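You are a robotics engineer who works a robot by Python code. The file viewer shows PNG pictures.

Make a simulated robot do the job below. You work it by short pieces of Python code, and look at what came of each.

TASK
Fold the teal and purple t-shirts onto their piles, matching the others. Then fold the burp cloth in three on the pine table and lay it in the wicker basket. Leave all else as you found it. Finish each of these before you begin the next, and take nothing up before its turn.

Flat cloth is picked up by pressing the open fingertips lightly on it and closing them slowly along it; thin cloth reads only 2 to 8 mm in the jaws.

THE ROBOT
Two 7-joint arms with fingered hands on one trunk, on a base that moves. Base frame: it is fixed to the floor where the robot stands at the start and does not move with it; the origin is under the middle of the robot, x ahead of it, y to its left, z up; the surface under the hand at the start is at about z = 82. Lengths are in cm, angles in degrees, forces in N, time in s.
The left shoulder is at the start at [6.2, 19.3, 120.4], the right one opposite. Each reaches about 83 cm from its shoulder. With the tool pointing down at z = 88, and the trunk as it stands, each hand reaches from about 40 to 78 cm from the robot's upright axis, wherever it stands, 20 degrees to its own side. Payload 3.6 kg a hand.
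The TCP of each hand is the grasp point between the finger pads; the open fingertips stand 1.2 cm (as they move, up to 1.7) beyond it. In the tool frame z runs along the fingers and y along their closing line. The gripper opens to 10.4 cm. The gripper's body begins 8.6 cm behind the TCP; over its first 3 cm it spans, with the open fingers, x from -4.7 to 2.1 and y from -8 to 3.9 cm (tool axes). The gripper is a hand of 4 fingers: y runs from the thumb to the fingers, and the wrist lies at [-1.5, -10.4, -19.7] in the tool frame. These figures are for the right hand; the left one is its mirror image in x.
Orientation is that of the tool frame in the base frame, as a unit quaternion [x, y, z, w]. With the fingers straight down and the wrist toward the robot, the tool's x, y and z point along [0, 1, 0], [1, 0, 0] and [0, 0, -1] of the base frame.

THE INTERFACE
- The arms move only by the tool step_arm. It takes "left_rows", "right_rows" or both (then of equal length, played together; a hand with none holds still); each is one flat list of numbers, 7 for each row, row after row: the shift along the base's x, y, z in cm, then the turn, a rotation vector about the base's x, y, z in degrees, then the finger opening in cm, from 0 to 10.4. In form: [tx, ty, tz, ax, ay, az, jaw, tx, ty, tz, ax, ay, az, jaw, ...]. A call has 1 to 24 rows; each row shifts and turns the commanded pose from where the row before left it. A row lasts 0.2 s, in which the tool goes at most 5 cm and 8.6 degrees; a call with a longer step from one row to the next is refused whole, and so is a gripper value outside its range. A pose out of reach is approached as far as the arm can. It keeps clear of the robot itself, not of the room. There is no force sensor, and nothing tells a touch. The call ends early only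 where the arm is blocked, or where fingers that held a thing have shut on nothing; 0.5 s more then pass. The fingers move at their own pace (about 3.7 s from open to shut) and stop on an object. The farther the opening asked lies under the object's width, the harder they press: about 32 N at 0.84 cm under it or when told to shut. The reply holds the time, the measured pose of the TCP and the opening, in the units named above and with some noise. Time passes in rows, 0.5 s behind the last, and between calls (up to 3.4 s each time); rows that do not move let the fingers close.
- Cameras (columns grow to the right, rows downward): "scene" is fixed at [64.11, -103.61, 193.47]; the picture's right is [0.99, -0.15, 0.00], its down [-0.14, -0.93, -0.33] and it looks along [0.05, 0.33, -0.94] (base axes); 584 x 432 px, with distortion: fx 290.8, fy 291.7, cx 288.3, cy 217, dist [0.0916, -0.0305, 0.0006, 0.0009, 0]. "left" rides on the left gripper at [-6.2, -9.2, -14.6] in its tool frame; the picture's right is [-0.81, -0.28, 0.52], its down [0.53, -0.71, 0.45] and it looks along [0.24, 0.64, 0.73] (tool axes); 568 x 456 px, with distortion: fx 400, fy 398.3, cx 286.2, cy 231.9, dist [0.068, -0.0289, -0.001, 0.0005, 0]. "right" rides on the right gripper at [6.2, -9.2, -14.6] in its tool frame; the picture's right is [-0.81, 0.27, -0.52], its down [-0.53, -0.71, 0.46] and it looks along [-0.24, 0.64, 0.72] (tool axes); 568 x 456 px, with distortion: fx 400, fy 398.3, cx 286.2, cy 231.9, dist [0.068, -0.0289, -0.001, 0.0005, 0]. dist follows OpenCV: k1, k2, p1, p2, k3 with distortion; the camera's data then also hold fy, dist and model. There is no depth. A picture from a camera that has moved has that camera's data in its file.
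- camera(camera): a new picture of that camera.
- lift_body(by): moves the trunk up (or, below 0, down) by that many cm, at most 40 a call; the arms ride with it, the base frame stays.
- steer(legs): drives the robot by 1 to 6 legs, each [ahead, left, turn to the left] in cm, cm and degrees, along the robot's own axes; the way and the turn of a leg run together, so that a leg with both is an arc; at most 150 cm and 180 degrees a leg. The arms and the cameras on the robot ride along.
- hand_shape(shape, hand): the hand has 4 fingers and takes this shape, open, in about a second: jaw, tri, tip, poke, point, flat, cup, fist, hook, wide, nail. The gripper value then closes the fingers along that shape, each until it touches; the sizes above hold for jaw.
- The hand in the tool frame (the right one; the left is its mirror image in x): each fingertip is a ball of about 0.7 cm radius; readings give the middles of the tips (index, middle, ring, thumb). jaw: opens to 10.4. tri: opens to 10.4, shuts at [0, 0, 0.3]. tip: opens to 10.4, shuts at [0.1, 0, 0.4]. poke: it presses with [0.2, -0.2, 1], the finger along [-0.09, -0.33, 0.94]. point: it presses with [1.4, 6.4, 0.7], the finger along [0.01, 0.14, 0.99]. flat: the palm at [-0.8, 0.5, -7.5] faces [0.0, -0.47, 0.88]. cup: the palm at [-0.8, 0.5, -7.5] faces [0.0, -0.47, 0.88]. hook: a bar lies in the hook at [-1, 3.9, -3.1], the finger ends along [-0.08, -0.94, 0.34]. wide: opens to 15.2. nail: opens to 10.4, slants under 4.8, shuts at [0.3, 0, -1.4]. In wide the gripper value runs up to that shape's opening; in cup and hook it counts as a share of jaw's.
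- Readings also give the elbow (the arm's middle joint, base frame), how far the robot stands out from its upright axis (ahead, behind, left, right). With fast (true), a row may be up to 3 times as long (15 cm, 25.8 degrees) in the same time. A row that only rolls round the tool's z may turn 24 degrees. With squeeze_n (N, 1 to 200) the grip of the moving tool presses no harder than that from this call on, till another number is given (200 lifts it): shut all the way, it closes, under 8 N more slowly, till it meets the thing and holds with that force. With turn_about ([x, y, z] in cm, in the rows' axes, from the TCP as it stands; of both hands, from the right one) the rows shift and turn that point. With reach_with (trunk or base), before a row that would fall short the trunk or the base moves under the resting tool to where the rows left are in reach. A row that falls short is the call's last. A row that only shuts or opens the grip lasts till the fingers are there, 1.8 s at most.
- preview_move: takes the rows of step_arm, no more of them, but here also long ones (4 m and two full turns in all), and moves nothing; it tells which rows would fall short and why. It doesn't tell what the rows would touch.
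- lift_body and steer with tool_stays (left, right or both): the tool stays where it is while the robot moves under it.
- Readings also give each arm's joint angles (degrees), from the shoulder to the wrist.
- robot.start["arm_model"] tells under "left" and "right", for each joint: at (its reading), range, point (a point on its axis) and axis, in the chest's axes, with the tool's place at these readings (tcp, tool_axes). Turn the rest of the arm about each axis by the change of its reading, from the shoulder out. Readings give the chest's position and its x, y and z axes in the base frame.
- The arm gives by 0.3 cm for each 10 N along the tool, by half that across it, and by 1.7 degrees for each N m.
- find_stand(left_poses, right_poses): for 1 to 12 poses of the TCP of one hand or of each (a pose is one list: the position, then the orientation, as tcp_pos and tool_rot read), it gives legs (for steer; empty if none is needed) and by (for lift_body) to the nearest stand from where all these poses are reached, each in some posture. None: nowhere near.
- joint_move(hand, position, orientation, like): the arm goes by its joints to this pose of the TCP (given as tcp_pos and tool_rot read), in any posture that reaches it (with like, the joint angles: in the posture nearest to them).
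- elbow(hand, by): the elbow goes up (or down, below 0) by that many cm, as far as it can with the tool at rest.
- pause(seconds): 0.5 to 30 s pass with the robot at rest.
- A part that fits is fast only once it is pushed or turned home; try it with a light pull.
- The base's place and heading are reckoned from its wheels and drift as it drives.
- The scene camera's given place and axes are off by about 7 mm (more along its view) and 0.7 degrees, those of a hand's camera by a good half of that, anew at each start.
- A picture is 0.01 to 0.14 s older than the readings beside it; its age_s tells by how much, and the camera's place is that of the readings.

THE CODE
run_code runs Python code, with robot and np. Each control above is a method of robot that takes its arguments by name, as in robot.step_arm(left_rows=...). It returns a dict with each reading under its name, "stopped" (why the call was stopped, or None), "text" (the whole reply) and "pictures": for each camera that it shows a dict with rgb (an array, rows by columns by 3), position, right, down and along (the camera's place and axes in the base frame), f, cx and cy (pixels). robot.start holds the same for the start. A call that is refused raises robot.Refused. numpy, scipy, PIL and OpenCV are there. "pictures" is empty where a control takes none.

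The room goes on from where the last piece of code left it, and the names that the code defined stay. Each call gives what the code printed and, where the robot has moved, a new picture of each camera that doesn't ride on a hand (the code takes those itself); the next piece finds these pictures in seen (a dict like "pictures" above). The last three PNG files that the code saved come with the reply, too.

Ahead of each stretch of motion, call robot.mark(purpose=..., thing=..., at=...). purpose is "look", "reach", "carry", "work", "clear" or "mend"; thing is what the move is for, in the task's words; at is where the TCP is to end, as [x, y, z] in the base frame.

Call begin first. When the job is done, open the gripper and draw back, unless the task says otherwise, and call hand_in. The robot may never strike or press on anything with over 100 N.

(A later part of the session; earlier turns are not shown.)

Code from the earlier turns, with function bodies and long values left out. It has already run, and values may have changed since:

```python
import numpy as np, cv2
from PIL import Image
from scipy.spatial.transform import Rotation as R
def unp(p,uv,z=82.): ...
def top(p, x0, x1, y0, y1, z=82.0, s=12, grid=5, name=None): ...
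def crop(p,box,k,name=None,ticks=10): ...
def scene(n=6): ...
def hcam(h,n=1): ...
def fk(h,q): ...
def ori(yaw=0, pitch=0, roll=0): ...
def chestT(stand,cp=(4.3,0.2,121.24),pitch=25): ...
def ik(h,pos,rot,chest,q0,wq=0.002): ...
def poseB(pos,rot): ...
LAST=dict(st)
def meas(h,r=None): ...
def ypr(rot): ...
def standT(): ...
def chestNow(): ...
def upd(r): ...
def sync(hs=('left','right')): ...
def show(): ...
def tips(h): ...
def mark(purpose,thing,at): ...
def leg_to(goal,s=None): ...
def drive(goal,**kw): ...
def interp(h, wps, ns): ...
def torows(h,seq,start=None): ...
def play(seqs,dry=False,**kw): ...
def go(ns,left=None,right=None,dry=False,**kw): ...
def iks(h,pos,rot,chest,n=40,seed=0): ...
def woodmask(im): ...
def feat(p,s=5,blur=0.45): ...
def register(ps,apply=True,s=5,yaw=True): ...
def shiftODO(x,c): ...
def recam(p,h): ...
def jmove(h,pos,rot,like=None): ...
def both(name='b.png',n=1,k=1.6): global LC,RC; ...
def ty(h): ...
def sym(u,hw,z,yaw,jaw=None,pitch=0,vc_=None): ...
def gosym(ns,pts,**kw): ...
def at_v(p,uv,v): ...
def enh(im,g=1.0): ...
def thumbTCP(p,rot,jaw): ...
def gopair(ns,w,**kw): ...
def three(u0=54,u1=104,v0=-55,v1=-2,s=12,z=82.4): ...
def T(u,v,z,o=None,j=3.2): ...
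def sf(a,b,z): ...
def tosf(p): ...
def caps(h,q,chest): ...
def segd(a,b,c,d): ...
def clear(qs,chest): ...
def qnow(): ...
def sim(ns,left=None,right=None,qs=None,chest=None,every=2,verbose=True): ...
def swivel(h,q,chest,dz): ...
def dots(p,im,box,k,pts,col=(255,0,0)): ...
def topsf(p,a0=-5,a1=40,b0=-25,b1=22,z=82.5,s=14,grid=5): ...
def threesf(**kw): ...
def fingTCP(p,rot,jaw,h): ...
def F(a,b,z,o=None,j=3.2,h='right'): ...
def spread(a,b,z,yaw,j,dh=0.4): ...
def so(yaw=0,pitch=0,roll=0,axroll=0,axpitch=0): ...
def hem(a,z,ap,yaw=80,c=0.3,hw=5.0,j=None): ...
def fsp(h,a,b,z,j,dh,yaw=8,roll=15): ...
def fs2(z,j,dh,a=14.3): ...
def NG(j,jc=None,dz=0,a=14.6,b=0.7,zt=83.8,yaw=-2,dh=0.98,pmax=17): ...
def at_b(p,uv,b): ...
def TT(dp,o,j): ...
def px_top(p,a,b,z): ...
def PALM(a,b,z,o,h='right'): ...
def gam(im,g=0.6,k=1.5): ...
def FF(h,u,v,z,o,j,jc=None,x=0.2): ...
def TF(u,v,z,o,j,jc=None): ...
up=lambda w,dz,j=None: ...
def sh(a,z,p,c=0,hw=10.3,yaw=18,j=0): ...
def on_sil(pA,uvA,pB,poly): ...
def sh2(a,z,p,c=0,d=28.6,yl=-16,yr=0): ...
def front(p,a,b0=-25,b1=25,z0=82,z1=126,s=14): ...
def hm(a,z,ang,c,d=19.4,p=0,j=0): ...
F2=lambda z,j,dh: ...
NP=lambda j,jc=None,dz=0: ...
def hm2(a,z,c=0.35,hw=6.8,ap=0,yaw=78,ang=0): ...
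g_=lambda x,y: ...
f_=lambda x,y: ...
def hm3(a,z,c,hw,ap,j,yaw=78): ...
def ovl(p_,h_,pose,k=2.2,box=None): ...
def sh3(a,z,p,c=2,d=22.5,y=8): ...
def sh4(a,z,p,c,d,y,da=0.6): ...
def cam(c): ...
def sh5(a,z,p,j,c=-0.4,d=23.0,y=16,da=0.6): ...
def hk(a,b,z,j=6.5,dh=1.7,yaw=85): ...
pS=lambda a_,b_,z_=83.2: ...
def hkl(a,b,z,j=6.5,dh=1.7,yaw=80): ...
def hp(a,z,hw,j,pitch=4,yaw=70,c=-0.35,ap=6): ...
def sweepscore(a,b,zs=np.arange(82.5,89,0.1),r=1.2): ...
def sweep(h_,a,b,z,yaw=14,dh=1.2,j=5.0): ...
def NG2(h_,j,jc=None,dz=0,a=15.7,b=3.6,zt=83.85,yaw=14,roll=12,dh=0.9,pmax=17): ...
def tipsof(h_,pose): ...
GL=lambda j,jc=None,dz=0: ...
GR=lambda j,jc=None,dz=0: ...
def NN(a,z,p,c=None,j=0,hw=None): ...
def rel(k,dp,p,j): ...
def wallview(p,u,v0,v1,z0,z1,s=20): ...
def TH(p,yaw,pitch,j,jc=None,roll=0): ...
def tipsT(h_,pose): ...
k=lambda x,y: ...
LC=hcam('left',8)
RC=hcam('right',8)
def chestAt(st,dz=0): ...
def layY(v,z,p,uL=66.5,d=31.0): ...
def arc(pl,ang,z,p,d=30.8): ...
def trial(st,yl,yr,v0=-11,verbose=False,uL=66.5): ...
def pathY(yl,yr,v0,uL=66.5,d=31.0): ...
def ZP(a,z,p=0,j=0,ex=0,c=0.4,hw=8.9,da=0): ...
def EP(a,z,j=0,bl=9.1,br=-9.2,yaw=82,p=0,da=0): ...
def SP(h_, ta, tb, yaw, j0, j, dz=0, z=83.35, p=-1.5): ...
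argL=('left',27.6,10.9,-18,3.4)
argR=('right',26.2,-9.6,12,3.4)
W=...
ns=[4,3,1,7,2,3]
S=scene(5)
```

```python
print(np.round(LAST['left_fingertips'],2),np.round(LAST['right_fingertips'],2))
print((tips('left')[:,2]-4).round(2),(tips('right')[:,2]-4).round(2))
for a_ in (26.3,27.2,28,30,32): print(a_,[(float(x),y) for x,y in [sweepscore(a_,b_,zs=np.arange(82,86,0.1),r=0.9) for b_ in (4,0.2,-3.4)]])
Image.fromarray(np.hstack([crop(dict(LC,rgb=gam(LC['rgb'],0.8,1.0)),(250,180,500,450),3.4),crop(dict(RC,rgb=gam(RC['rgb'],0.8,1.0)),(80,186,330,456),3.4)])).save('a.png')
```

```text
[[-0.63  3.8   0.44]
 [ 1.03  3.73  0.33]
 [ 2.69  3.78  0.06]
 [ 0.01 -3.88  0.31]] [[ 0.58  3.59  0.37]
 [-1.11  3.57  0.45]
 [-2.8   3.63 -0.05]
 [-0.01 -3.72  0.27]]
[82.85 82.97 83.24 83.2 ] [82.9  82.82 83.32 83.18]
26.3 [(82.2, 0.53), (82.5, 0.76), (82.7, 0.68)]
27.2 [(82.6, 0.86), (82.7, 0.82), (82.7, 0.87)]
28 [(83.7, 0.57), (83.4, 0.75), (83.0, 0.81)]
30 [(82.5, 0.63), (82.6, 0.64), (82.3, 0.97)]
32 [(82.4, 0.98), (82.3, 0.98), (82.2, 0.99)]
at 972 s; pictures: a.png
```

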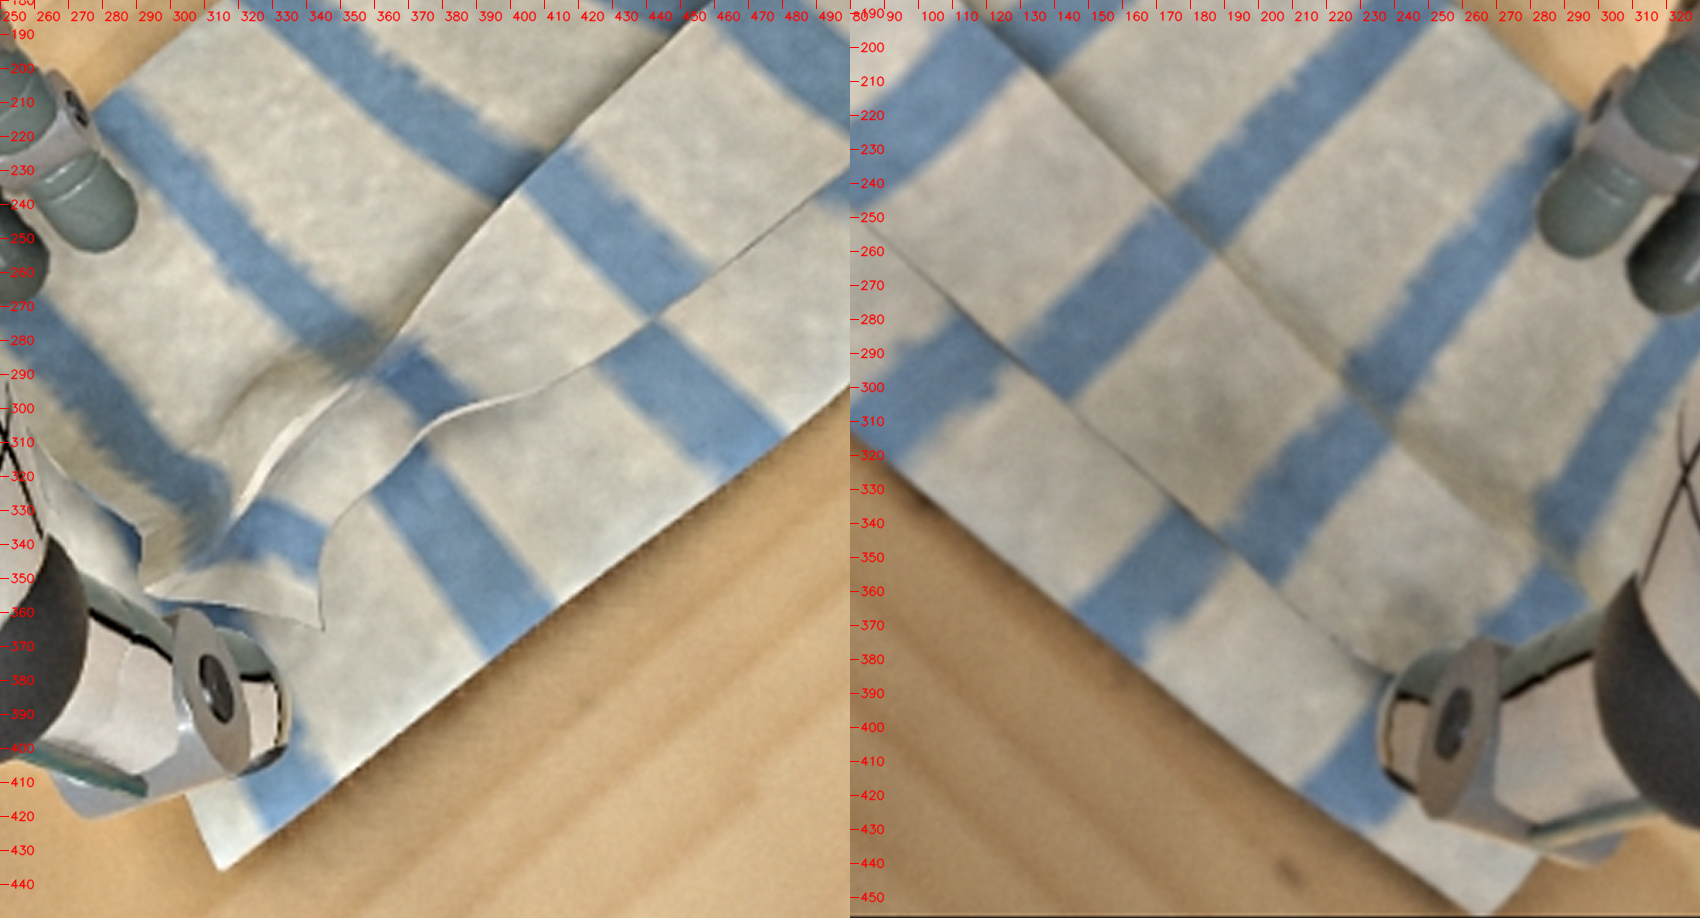

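```python
for z_ in (82.5,83.2):
    print(z_,'L',[np.round(tosf(unp(LC,uv,z_)[0])[:2],1).tolist() for uv in [(344,365),(347,335),(372,307),(291,354),(315,328),(332,350),(314,436),(420,287)]])
    print(z_,'R',[np.round(tosf(unp(RC,uv,z_)[0])[:2],1).tolist() for uv in [(236,388),(205,360),(297,365),(262,456)]])
argL=('left',27.2,10.9,-33,3.0); argR=('right',25.7,-10.2,12,3.2); kw=dict(z=83.08,p=1.5)
Image.fromarray(np.hstack([ovl(LC,'left',SP(*argL,3.0,**kw),k=3.2,box=(250,180,500,450)),ovl(RC,'right',SP(*argR,3.2,**kw),k=3.2,box=(80,186,330,456))])).save('c.png')
```

```text
82.5 L [[26.8, 11.3], [27.8, 10.2], [27.9, 8.2], [29.4, 13.2], [29.4, 11.2], [27.8, 11.3], [25.4, 14.7], [26.7, 5.7]]
82.5 R [[25.2, -10.5], [25.2, -8.4], [28.3, -12.8], [23.5, -13.3]]
83.2 L [[26.5, 11.2], [27.4, 10.1], [27.5, 8.1], [29.0, 13.0], [29.1, 11.1], [27.5, 11.2], [25.2, 14.5], [26.4, 5.8]]
83.2 R [[24.9, -10.3], [24.9, -8.3], [28.0, -12.5], [23.3, -13.0]]
at 972 s; pictures: c.png
```

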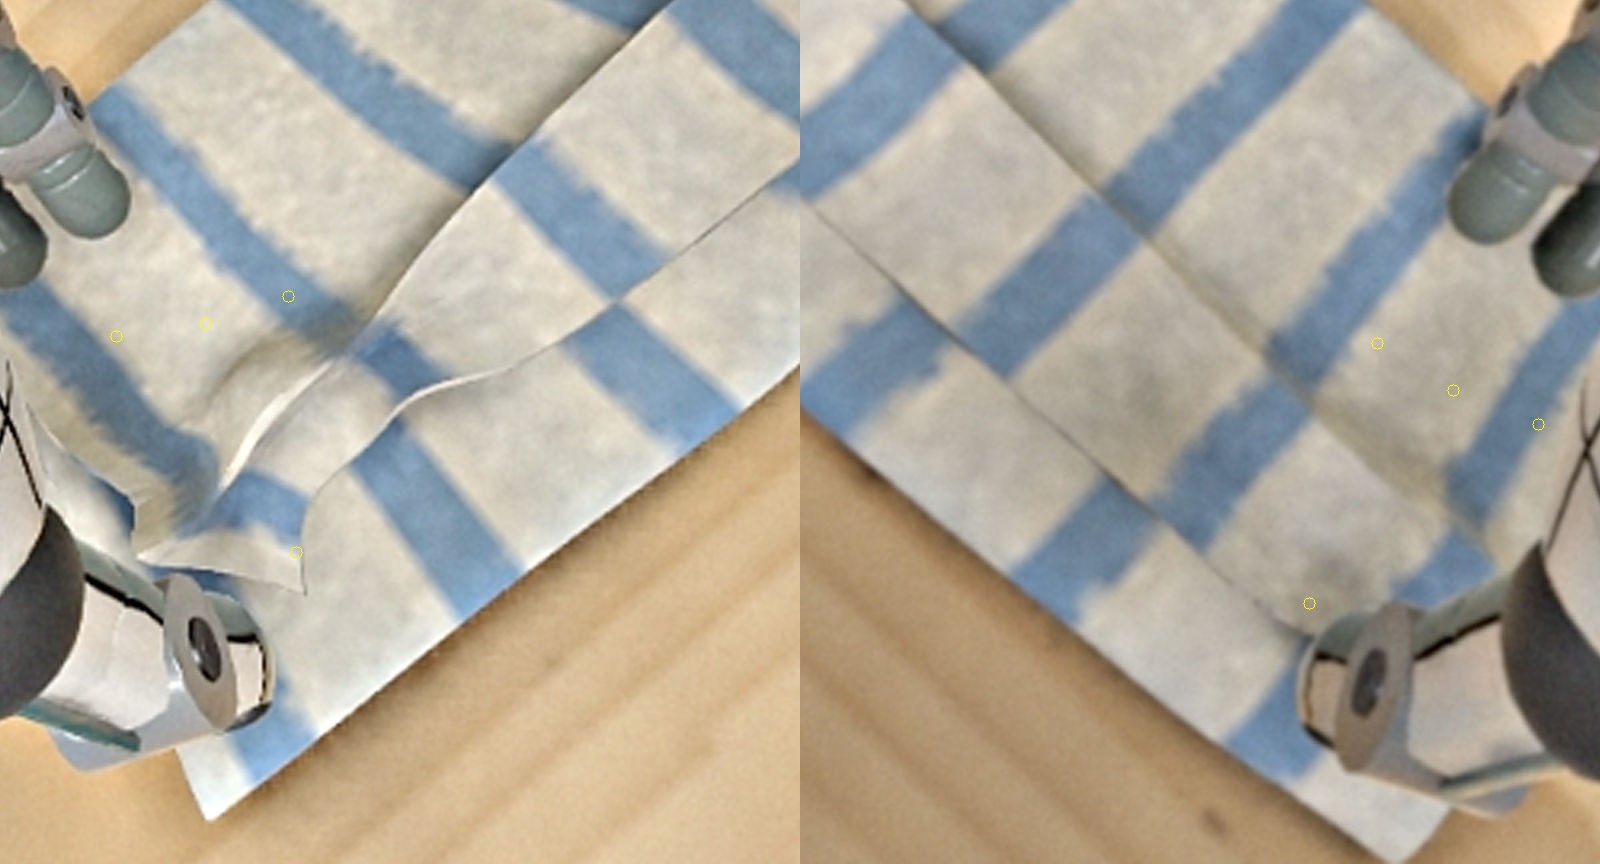

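```python
argL=('left',27.7,11.15,-42,3.4); argR=('right',26.0,-10.0,12,3.4); kw=dict(z=83.08,p=1.5)
W=[(SP(*argL,3.4,3,**kw),SP(*argR,3.4,3,**kw)),(SP(*argL,3.4,2.5,**kw),SP(*argR,3.4,2.5,**kw)),(SP(*argL,3.4,**kw),SP(*argR,3.4,**kw)),(SP(*argL,3.4,**kw),SP(*argR,3.4,**kw)),(SP(*argL,6.3,**kw),SP(*argR,5.2,**kw)),(SP(*argL,6.3,**kw),SP(*argR,5.2,**kw)),(SP(*argL,6.3,6,**kw),SP(*argR,5.2,6,**kw))]
ns=[5,1,3,1,6,2,4]
sim(ns,left=[x[0] for x in W],right=[x[1] for x in W],every=4); r=gopair(ns,W,dry=True)
if 'every row is in reach' in r['text']:
    mark('mend','burp cloth',W[4][1][0]); gopair(ns,W)
    S=scene(5); both('b.png',3); Image.fromarray(np.hstack([topsf(p_,15,48,-19,19,z=82.6,s=16) for p_ in (LC,RC,S)])).save('c.png')
```

```text
1:10.0 cam-cam e0.0 low92palm | 5:12.8 cam-cam e0.0 low91palm | 9:12.8 cam-cam e0.0 low88palm | 13:13.6 cam-cam e0.0 low88palm | 17:13.9 cam-cam e0.0 low88palm | 21:13.9 cam-cam e0.0 low94palm
{'left': [106, 30, -97, 66, 94, -38, -11], 'right': [85, 30, -64, 82, 40, -63, 38]}
left rows 22 max step 2.34 4.8
right rows 22 max step 2.34 0.6
every row is in reach
left fingertips at the last pose, as now bent (base frame): [[76.5, -48.1, 88.7], [77.9, -47.1, 88.7], [79.2, -46.2, 89.1], [72.6, -41.4, 88.7]]
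right fingertips at the last pose, as now bent (base frame): [[72.9, -63.6, 88.8], [72.8, -65.3, 88.8], [72.8, -67.0, 89.2], [65.6, -64.1, 88.7]]
left [ 84.34 -20.7   89.01] [-37.9   1.2   0.2] jaw 6.01 err [-0.05  0.12 -0.07] q [108, 30, -102, 66, 97, -36, -10] elb [ 52.  -1. 116.]
right [ 84.8  -41.01  89.01] [16.   1.5  0.1] jaw 4.99 err [-0.06  0.04 -0.07] q [85, 30, -65, 82, 40, -63, 38] elb [ 54. -66. 107.]
stand [ 19.8 -36.4   5.2] chest [ 24.4 -35.7 121.3] t 976.9
at 977 s; pictures: scene, b.png, c.png
```

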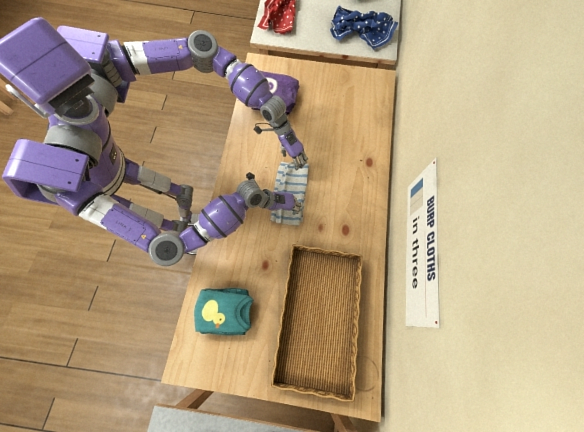

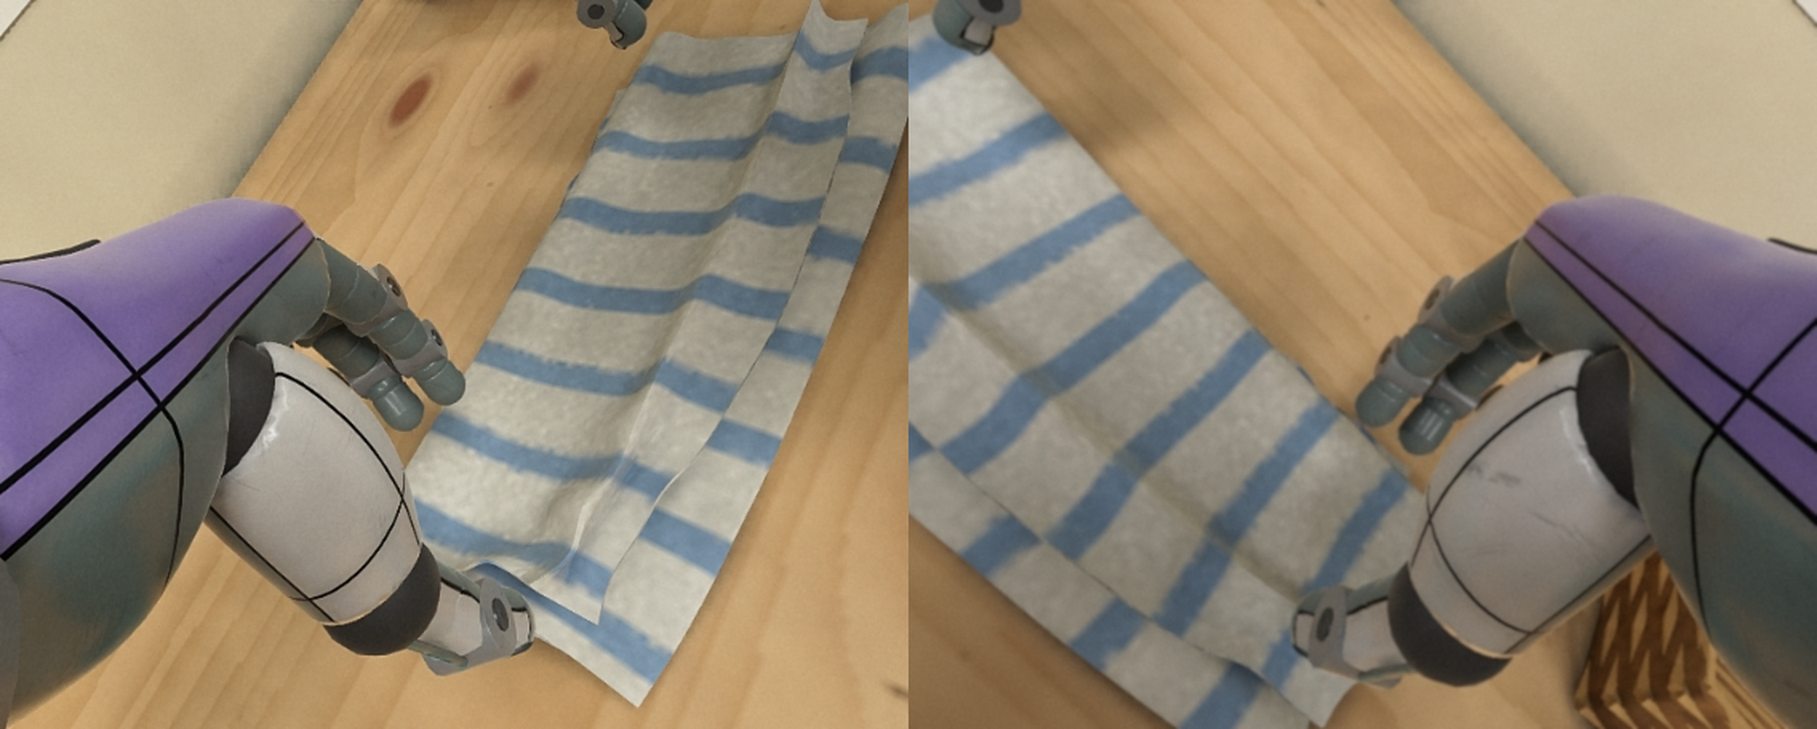

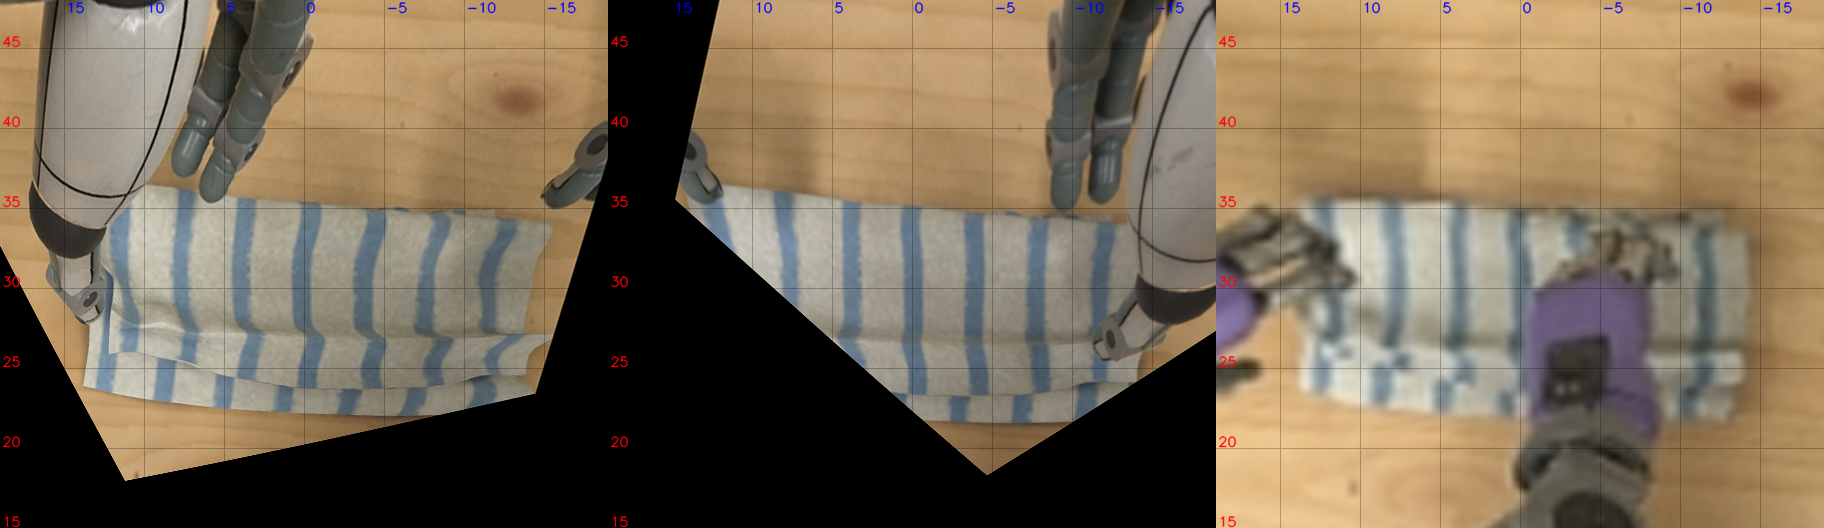

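```python
Image.fromarray(np.hstack([top(p_,74,98,-50,-12,z=82.6,s=16) for p_ in (LC,RC,S)])).save('a.png')
def EP(z,j=0,uL=85.0,uR=85.0,vL=-22.9,vR=-40.6,yaw=80,p=1,ap=0,ex=0):
    Rp=R.from_euler('y',-ap,degrees=True)
    return (np.array([uL,vL+ex,z]),Rp*ori(-yaw,p),j),(np.array([uR,vR-ex,z]),Rp*ori(yaw,p),j)
for yaw_,ap_ in [(84,0),(80,0),(84,4),(75,0)]:
    W=[EP(88,4.2,yaw=yaw_,ap=ap_),EP(83.05,4.2,yaw=yaw_,ap=ap_)]; ns=[10,4]; print(yaw_,ap_)
    sim(ns,left=[x[0] for x in W],right=[x[1] for x in W],every=5); r=gopair(ns,W,dry=True)
```

```text
84 0
3:10.9 fing-fing e0.0 low94palm | 8:7.9 fing-fing e0.8 low94palm | 13:7.6 fing-fing e2.2 low88palm
{'left': [97, 4, -82, 11, 119, -68, -94], 'right': [93, 7, -49, 14, 88, -71, -86]}
left rows 14 max step 1.61 4.6
right rows 14 max step 1.61 6.8
left hand would fall short: row 9, 10, 12, 13, 14 (row 9: the arm is stretched; short by 0.2 cm and 4.0 degrees; the last pose is in reach with the trunk moved by -10.0 cm; with reach_with the robot looks for a place from which the rows are in reach)
left fingertips at the last pose, as now bent (base frame): [[73.4, -50.3, 82.7], [75.1, -50.8, 82.7], [76.8, -51.0, 83.0], [75.6, -42.9, 82.7]]
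right fingertips at the last pose, as now bent (base frame): [[70.3, -60.5, 82.7], [71.9, -61.2, 82.7], [73.4, -61.8, 83.1], [68.2, -66.9, 82.7]]
80 0
3:11.0 fing-fing e0.0 low94palm | 8:8.1 fing-fing e0.3 low94palm | 13:7.7 fing-fing e1.7 low88palm
{'left': [97, 4, -82, 11, 119, -67, -91], 'right': [89, 12, -51, 29, 87, -68, -75]}
left rows 14 max step 1.61 4.2
right rows 14 max step 1.61 6.4
left hand would fall short: row 10, 12, 13, 14 (row 10: the arm is stretched; short by 0.2 cm and 3.0 degrees; the last pose is in reach with the trunk moved by -5.0 cm; with reach_with the robot looks for a place from which the rows are in reach)
left fingertips at the last pose, as now bent (base frame): [[73.6, -50.4, 82.7], [75.4, -50.8, 82.7], [77.1, -50.9, 83.0], [75.3, -42.9, 82.7]]
right fingertips at the last pose, as now bent (base frame): [[70.5, -60.6, 82.7], [72.0, -61.3, 82.7], [73.6, -62.0, 83.1], [68.0, -66.8, 82.7]]
84 4
3:10.7 fing-fing e0.0 low94palm | 8:7.9 fing-fing e0.0 low94palm | 13:7.5 fing-fing e1.4 low89palm
{'left': [97, 4, -81, 11, 119, -67, -97], 'right': [87, 15, -52, 35, 87, -67, -77]}
left rows 14 max step 1.61 4.6
right rows 14 max step 1.61 6.8
left hand would fall short: row 10, 12, 13, 14 (row 10: the arm is stretched; short by 0.2 cm and 4.0 degrees; the last pose is in reach with the trunk moved by -5.0 cm; with reach_with the robot looks for a place from which the rows are in reach)
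left fingertips at the last pose, as now bent (base frame): [[73.4, -50.3, 82.7], [75.1, -50.8, 82.8], [76.8, -51.0, 83.2], [75.6, -42.9, 82.6]]
right fingertips at the last pose, as now bent (base frame): [[70.3, -60.5, 82.7], [71.9, -61.2, 82.8], [73.4, -61.8, 83.3], [68.2, -66.9, 82.7]]
75 0
3:11.2 fing-fing e0.0 low94palm | 8:8.4 fing-fing e0.0 low94palm | 13:8.0 fing-fing e1.1 low88palm
{'left': [97, 4, -82, 11, 119, -65, -87], 'right': [86, 16, -52, 38, 85, -65, -65]}
left rows 14 max step 1.61 3.7
right rows 14 max step 1.61 5.9
left hand would fall short: row 12, 13, 14 (row 12: the arm is stretched; short by 1.2 cm and 0.0 degrees; the last pose is in reach with the trunk moved by -5.0 cm; with reach_with the robot looks for a place from which the rows are in reach)
left fingertips at the last pose, as now bent (base frame): [[74.0, -50.5, 82.7], [75.7, -50.7, 82.7], [77.5, -50.7, 83.0], [75.0, -42.8, 82.7]]
right fingertips at the last pose, as now bent (base frame): [[70.8, -60.7, 82.7], [72.2, -61.6, 82.7], [73.7, -62.4, 83.1], [67.7, -66.6, 82.7]]
at 977 s; pictures: scene, a.png
```

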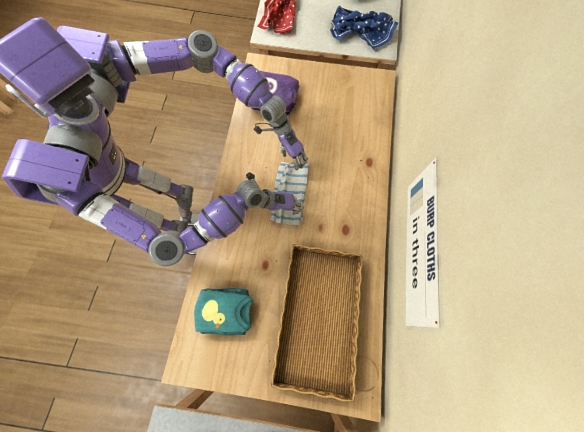

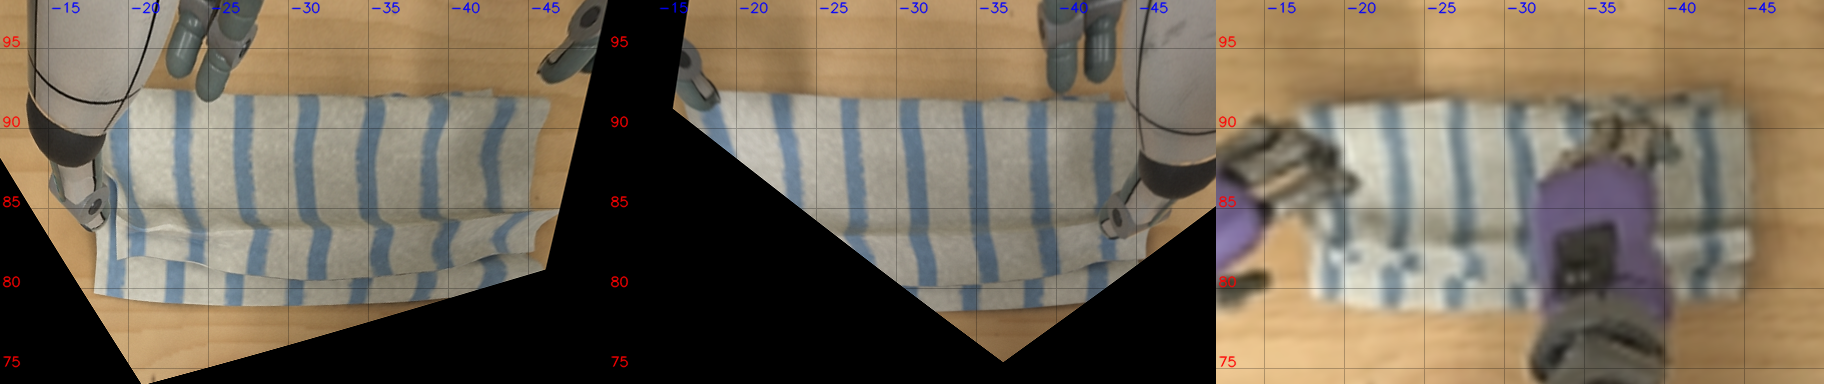

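```python
goal=(26,-31.7,0); mark('reach','burp cloth',(85.4,-40.3,83))
r=drive(goal,tool_stays='both'); print(r['stopped'])
def EP(z,j=0,ex=0,u=85.4,vL=-23.0,vR=-40.3,yaw=85,p=1,ap=-1):
    Rp=R.from_euler('y',-ap,degrees=True)
    return (np.array([u,vL+ex,z]),Rp*ori(-yaw,p),j),(np.array([u,vR-ex,z]),Rp*ori(yaw,p),j)
W=[EP(87,3.8),EP(83.0,3.8),EP(83.0,0,-1.4)]; ns=[10,4,4]
sim(ns,left=[x[0] for x in W],right=[x[1] for x in W],every=3); r=gopair(ns,W,dry=True)
if 'every row is in reach' in r['text']:
    gopair(ns[:1],W[:1]); both('b.png',3)
    Image.fromarray(np.hstack([ovl(LC,'left',W[1][0],k=2.4,box=(200,60,568,456)),ovl(RC,'right',W[1][1],k=2.4,box=(0,60,368,456))])).save('a.png')
    Image.fromarray(np.hstack([top(p_,74,98,-50,-12,z=82.4,s=20) for p_ in (LC,RC)])).save('c.png')
```

```text
left [ 84.37 -20.9   89.06] [-38.2   1.5   0.2] jaw 6.04 err [0. 0. 0.] q [113, 42, -109, 92, 72, -33, 23] elb [ 58.   6. 119.]
right [ 84.79 -41.25  89.07] [15.9  1.6 -0.1] jaw 5.02 err [0. 0. 0.] q [81, 36, -65, 96, 39, -66, 41] elb [ 55. -67. 107.]
stand [ 26.2 -31.5  -0.4] chest [ 30.5 -31.6 121.4] t 979.2
None
2:11.5 fing-fing e0.0 low94palm | 5:9.1 fing-fing e0.0 low94palm | 8:7.5 fing-fing e0.0 low93palm | 11:7.2 fing-fing e0.0 low90palm | 14:6.9 fing-fing e0.0 low88palm | 17:4.4 fing-fing e0.0 low88palm
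{'left': [95, 23, -86, 50, 116, -59, -72], 'right': [84, 19, -58, 49, 91, -70, -69]}
left rows 18 max step 1.35 4.7
right rows 18 max step 1.35 6.9
every row is in reach
left fingertips at the last pose, as now bent (base frame): [[73.2, -52.0, 82.7], [75.0, -52.4, 82.6], [76.6, -52.8, 82.9], [75.6, -44.6, 82.6]]
right fingertips at the last pose, as now bent (base frame): [[71.1, -59.0, 82.7], [72.7, -59.6, 82.6], [74.3, -60.2, 83.0], [69.1, -65.4, 82.7]]
left [ 85.46 -22.92  86.95] [-85.2   1.   -0.9] jaw 3.78 err [ 0.06  0.08 -0.05] q [100, 27, -91, 56, 120, -60, -70] elb [ 61.  -1. 113.]
right [ 85.51 -40.34  86.94] [84.9  1.   1.3] jaw 3.82 err [ 0.11 -0.04 -0.06] q [88, 24, -62, 54, 96, -72, -66] elb [ 59. -61. 109.]
stand [ 26.2 -31.5  -0.4] chest [ 30.5 -31.6 121.5] t 981.6
at 982 s; pictures: scene, b.png, a.png, c.png
```

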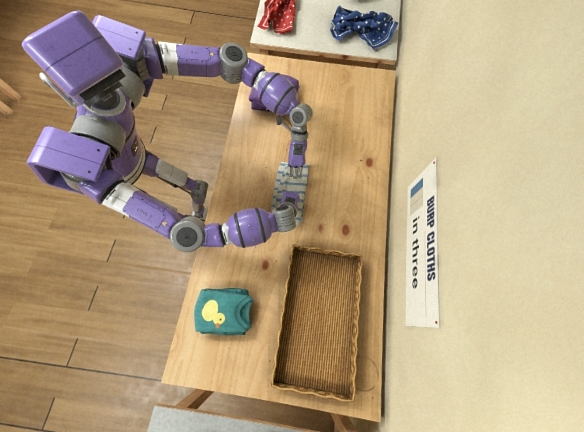

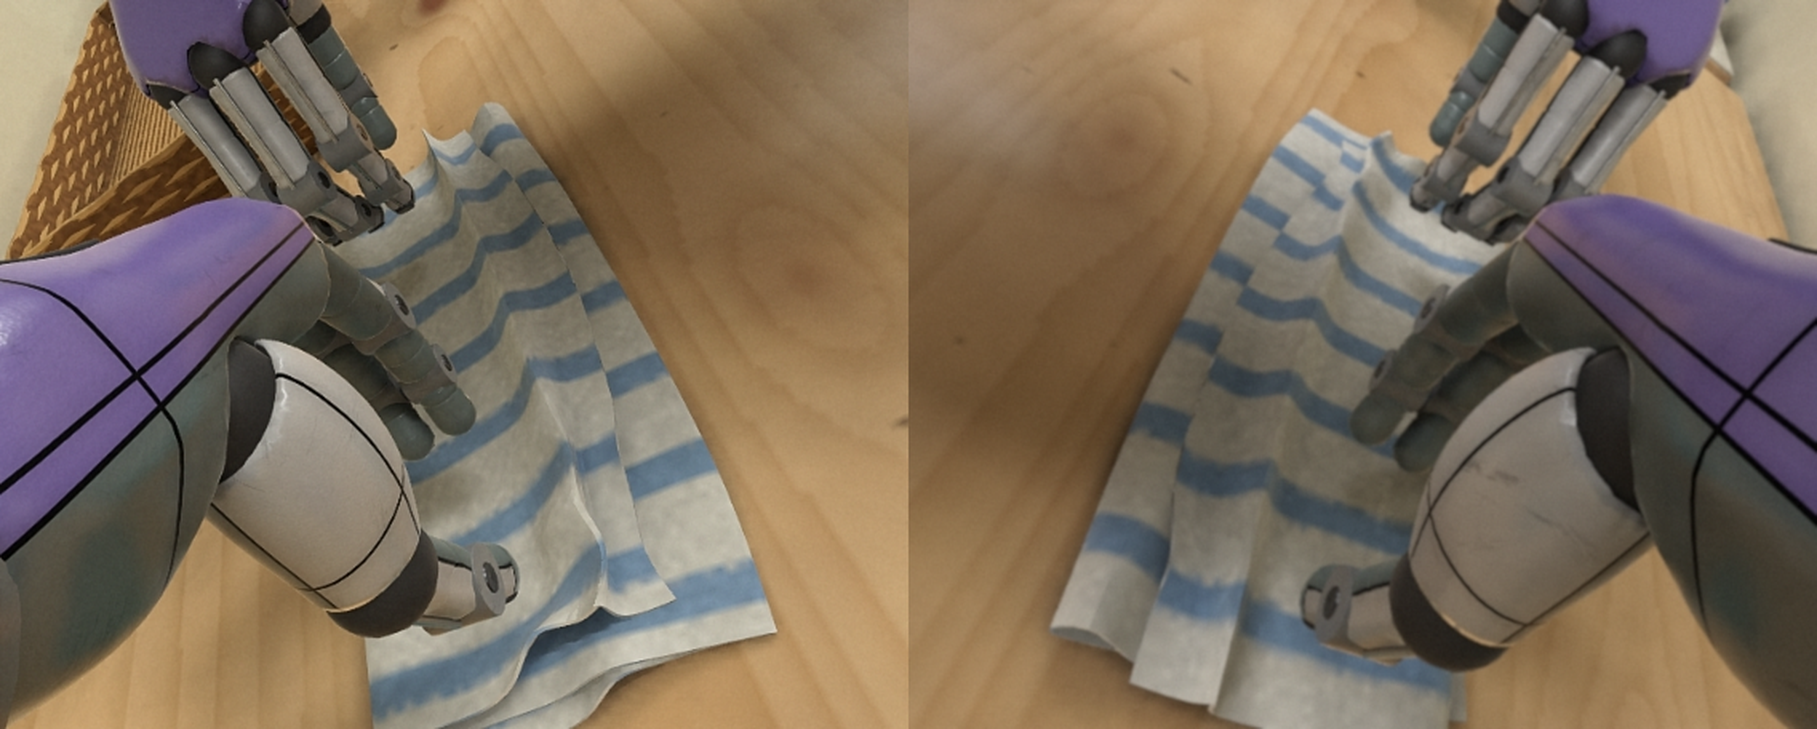

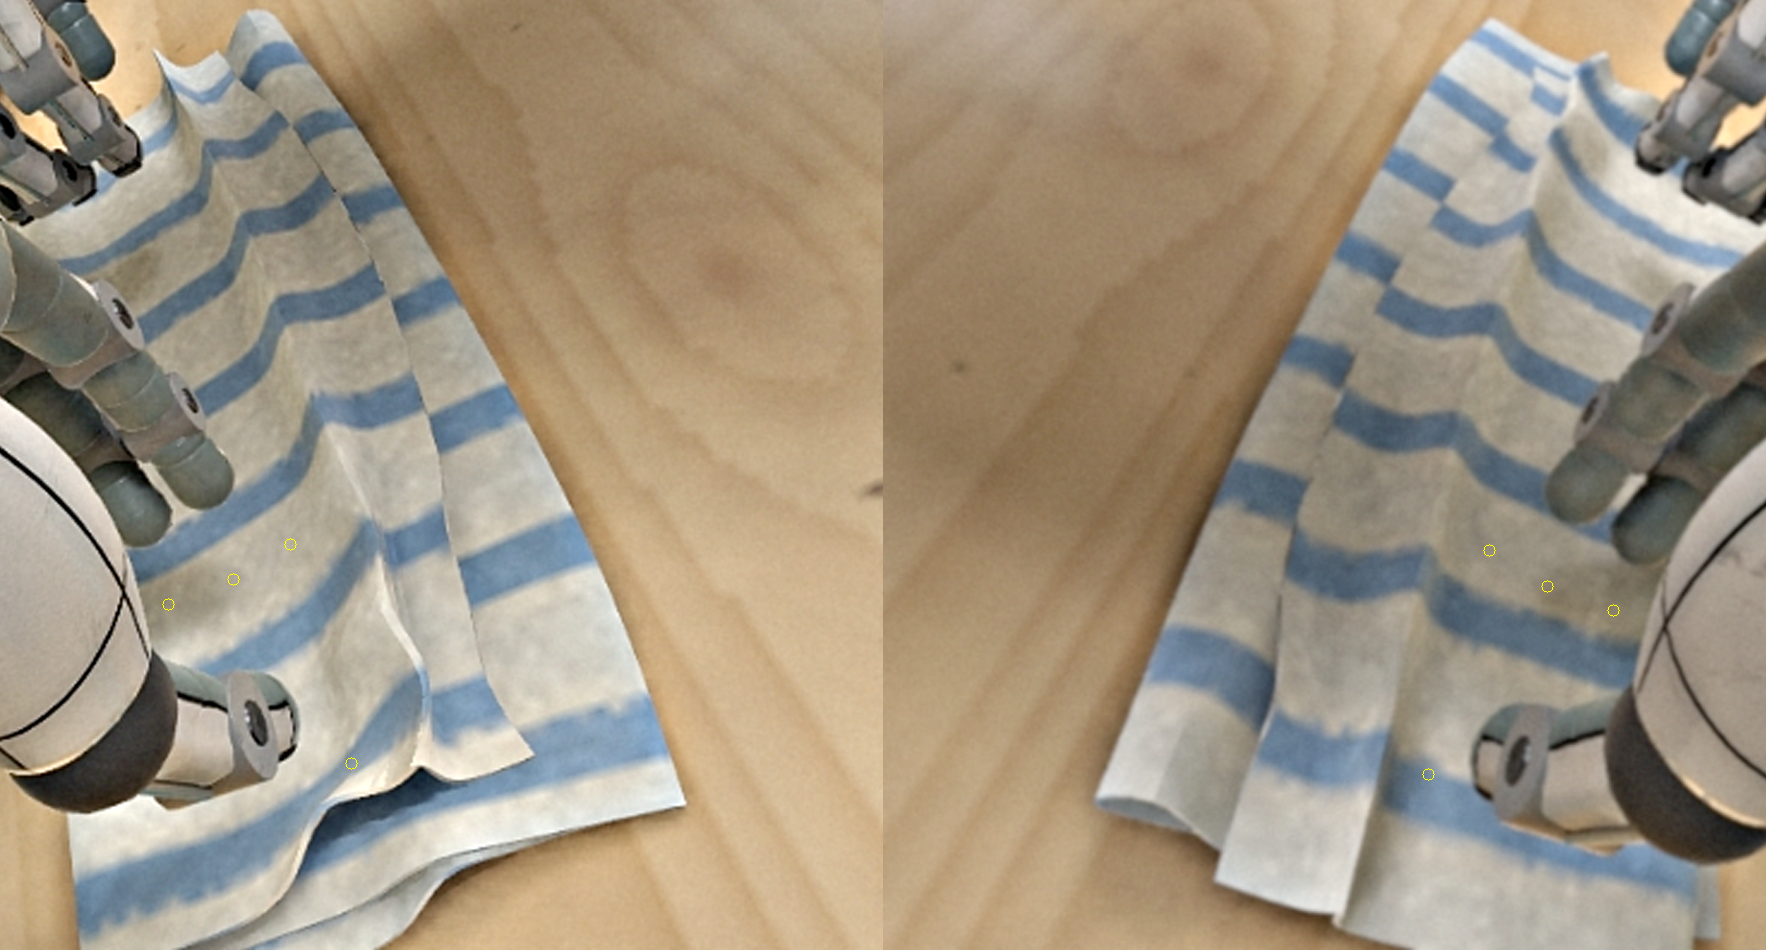

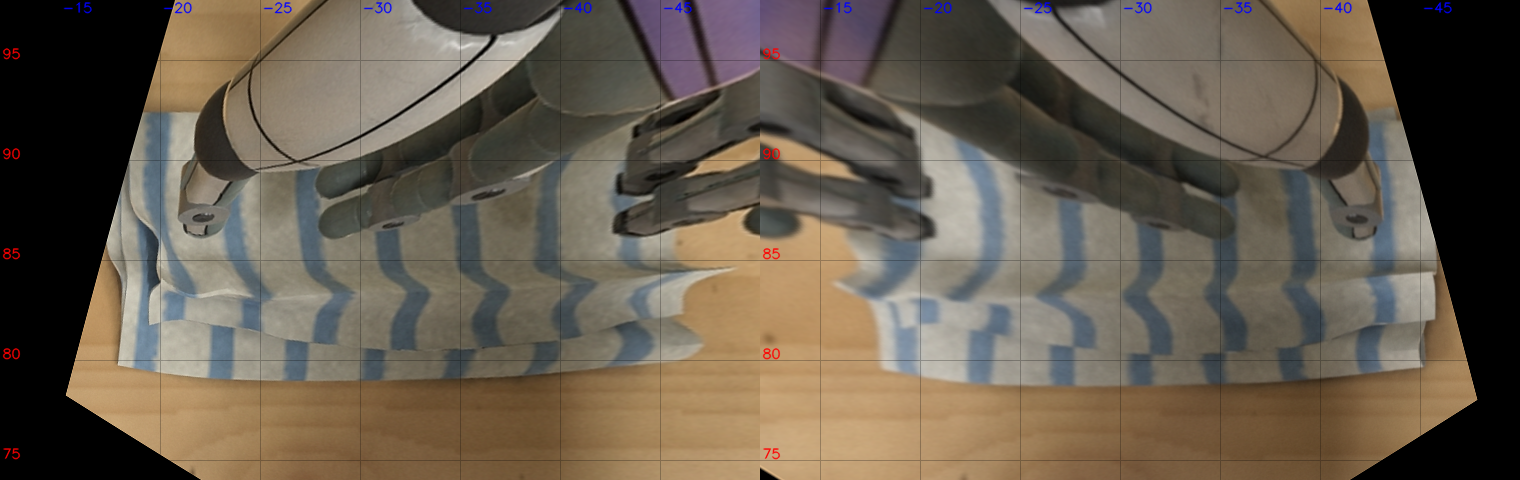

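```python
kw=dict(u=85.7,vL=-23.3,vR=-40.3)
W=[EP(83.0,3.8,**kw),EP(83.0,3.8,**kw),EP(83.0,0.6,-1.35,**kw),EP(83.0,0,-1.4,**kw),EP(83.0,0,-1.4,**kw)]; ns=[4,1,8,2,3]
mark('reach','burp cloth',W[-1][1][0]); gopair(ns,W,squeeze_n=20)
print(np.round(LAST['left_fingertips'],2),np.round(LAST['right_fingertips'],2))
both('a.png',3)
if min(LAST['left_grip_width'],LAST['right_grip_width'])>0.45:
    W=[EP(88,0,-1.3,**kw)]; mark('carry','burp cloth',(101.5,-84,84)); gopair([6],W)
    S=scene(4); both('b.png',3); Image.fromarray(crop(S,(250,140,330,240),8)).save('c.png')
```

```text
left [ 85.82 -24.67  83.29] [-85.1   1.1  -0.7] jaw 0.74 err [0.12 0.03 0.29] q [96, 22, -89, 48, 119, -58, -73] elb [ 61.  -4. 111.]
right [ 85.84 -38.84  83.28] [84.8  1.1  1. ] jaw 0.78 err [0.14 0.06 0.28] q [87, 19, -64, 47, 97, -68, -70] elb [ 60. -59. 108.]
stand [ 26.2 -31.5  -0.4] chest [ 30.4 -31.6 121.4] t 985.9
[[-0.76  0.88  0.21]
 [ 1.03  0.92  0.31]
 [ 2.64  0.53  0.17]
 [-0.28 -0.49 -0.05]] [[ 0.79  1.01  0.29]
 [-1.1   1.02  0.31]
 [-2.81  0.67  0.  ]
 [ 0.1  -0.47 -0.07]]
left [ 85.75 -24.55  87.94] [-85.2   0.9  -0.9] jaw 0.34 err [ 0.05  0.05 -0.06] q [101, 26, -90, 56, 119, -60, -67] elb [ 61.  -2. 114.]
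right [ 85.74 -39.01  87.99] [84.8  0.9  1.2] jaw 0.61 err [ 0.04 -0.01 -0.01] q [90, 23, -63, 55, 96, -71, -64] elb [ 60. -61. 109.]
stand [ 26.2 -31.5  -0.4] chest [ 30.5 -31.6 121.4] t 987.7
at 988 s; pictures: scene, a.png, b.png, c.png
```

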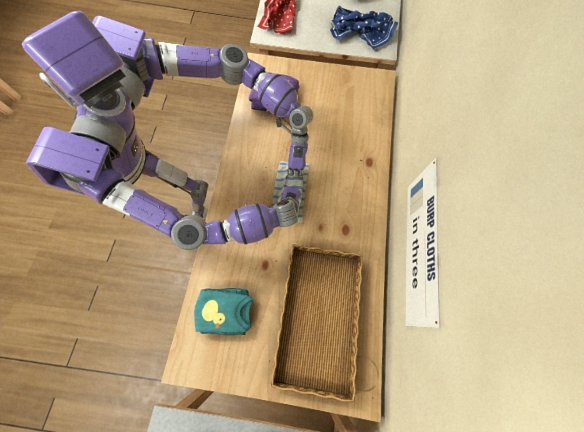

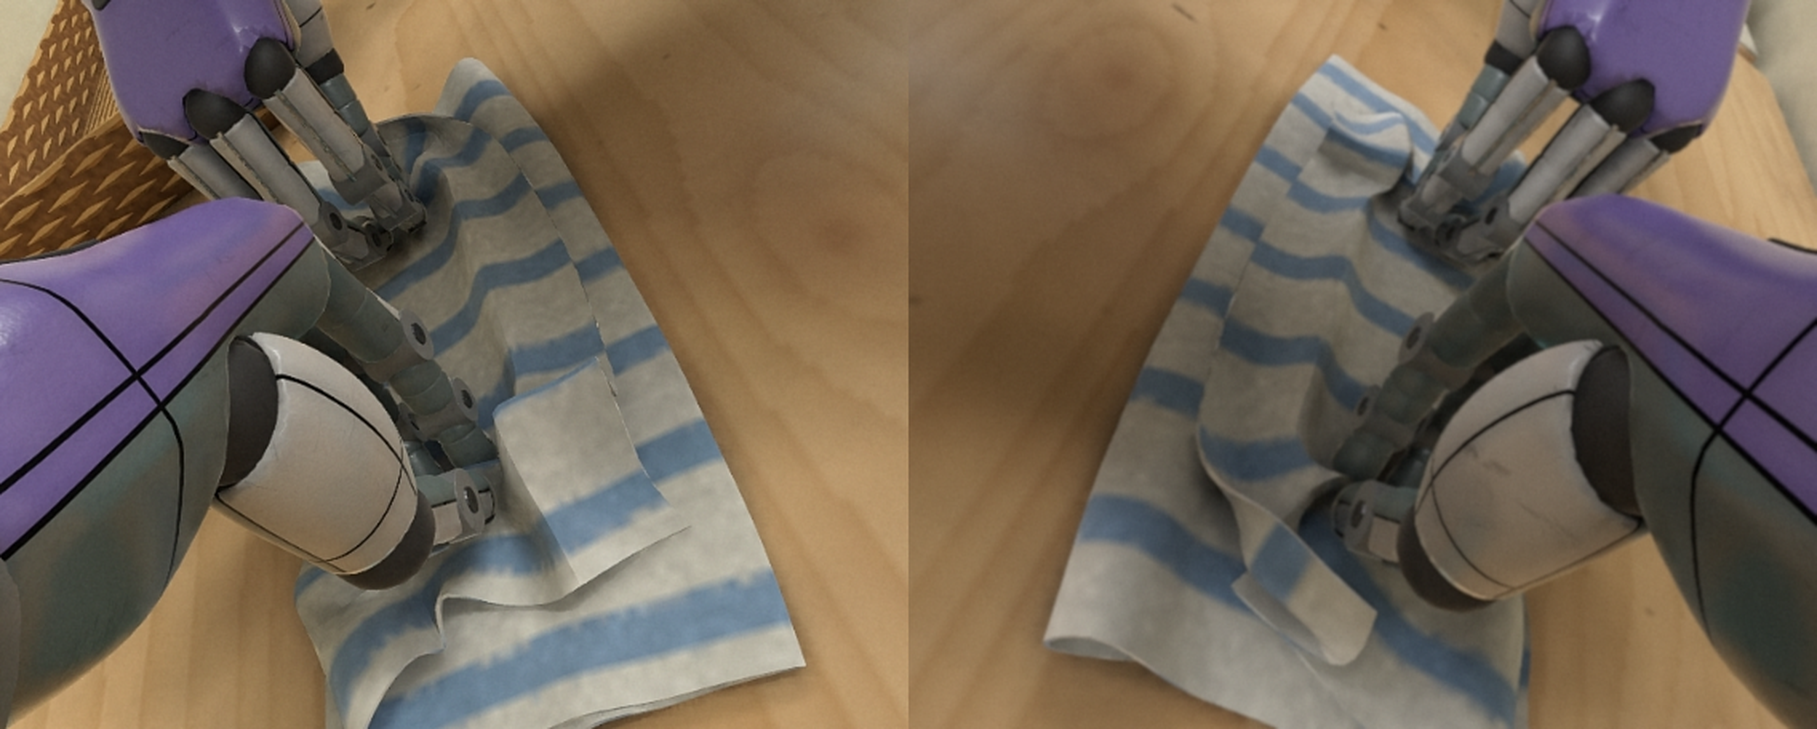

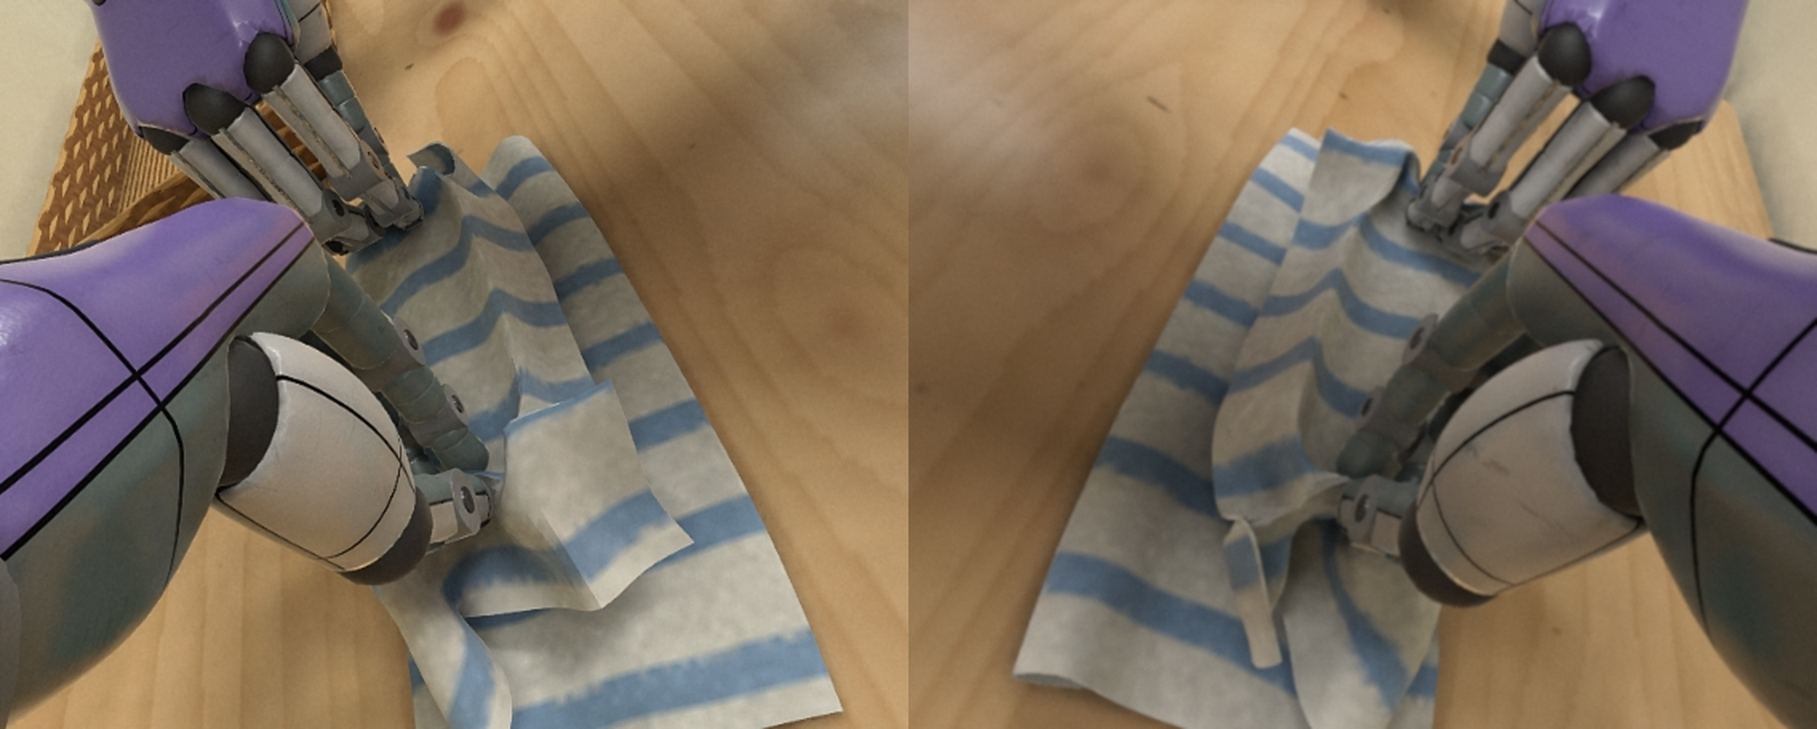

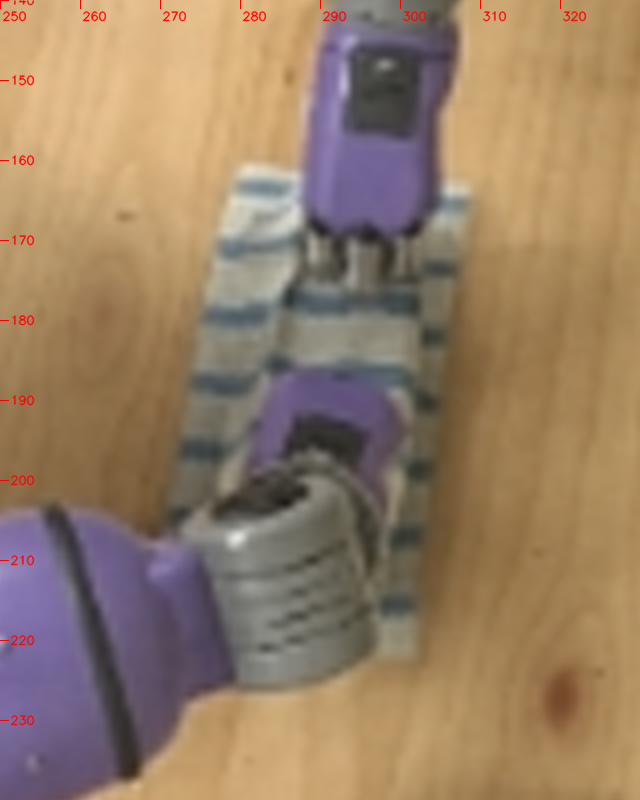

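```python
kw=dict(vL=-23.3,vR=-40.3)
W=[EP(85.6,0,-1.35,u=87.0,**kw),EP(84.0,0,-1.35,u=86.5,**kw),EP(83.1,0,-1.35,u=85.7,**kw)]; ns=[4,3,3]
mark('mend','burp cloth',W[-1][1][0]); gopair(ns,W)
S=scene(4); both('b.png',3); Image.fromarray(top(S,74,98,-50,-12,z=82.6,s=22)).save('c.png')
```

```text
left [ 85.88 -24.59  83.36] [-85.    1.1  -0.7] jaw 0.34 err [0.18 0.06 0.26] q [96, 22, -88, 48, 118, -58, -73] elb [ 61.  -3. 111.]
right [ 85.86 -38.89  83.34] [84.8  1.   1. ] jaw 0.57 err [0.16 0.06 0.24] q [86, 19, -63, 47, 95, -69, -70] elb [ 60. -59. 107.]
stand [ 26.2 -31.5  -0.4] chest [ 30.4 -31.6 121.4] t 990.1
at 990 s; pictures: scene, b.png, c.png
```

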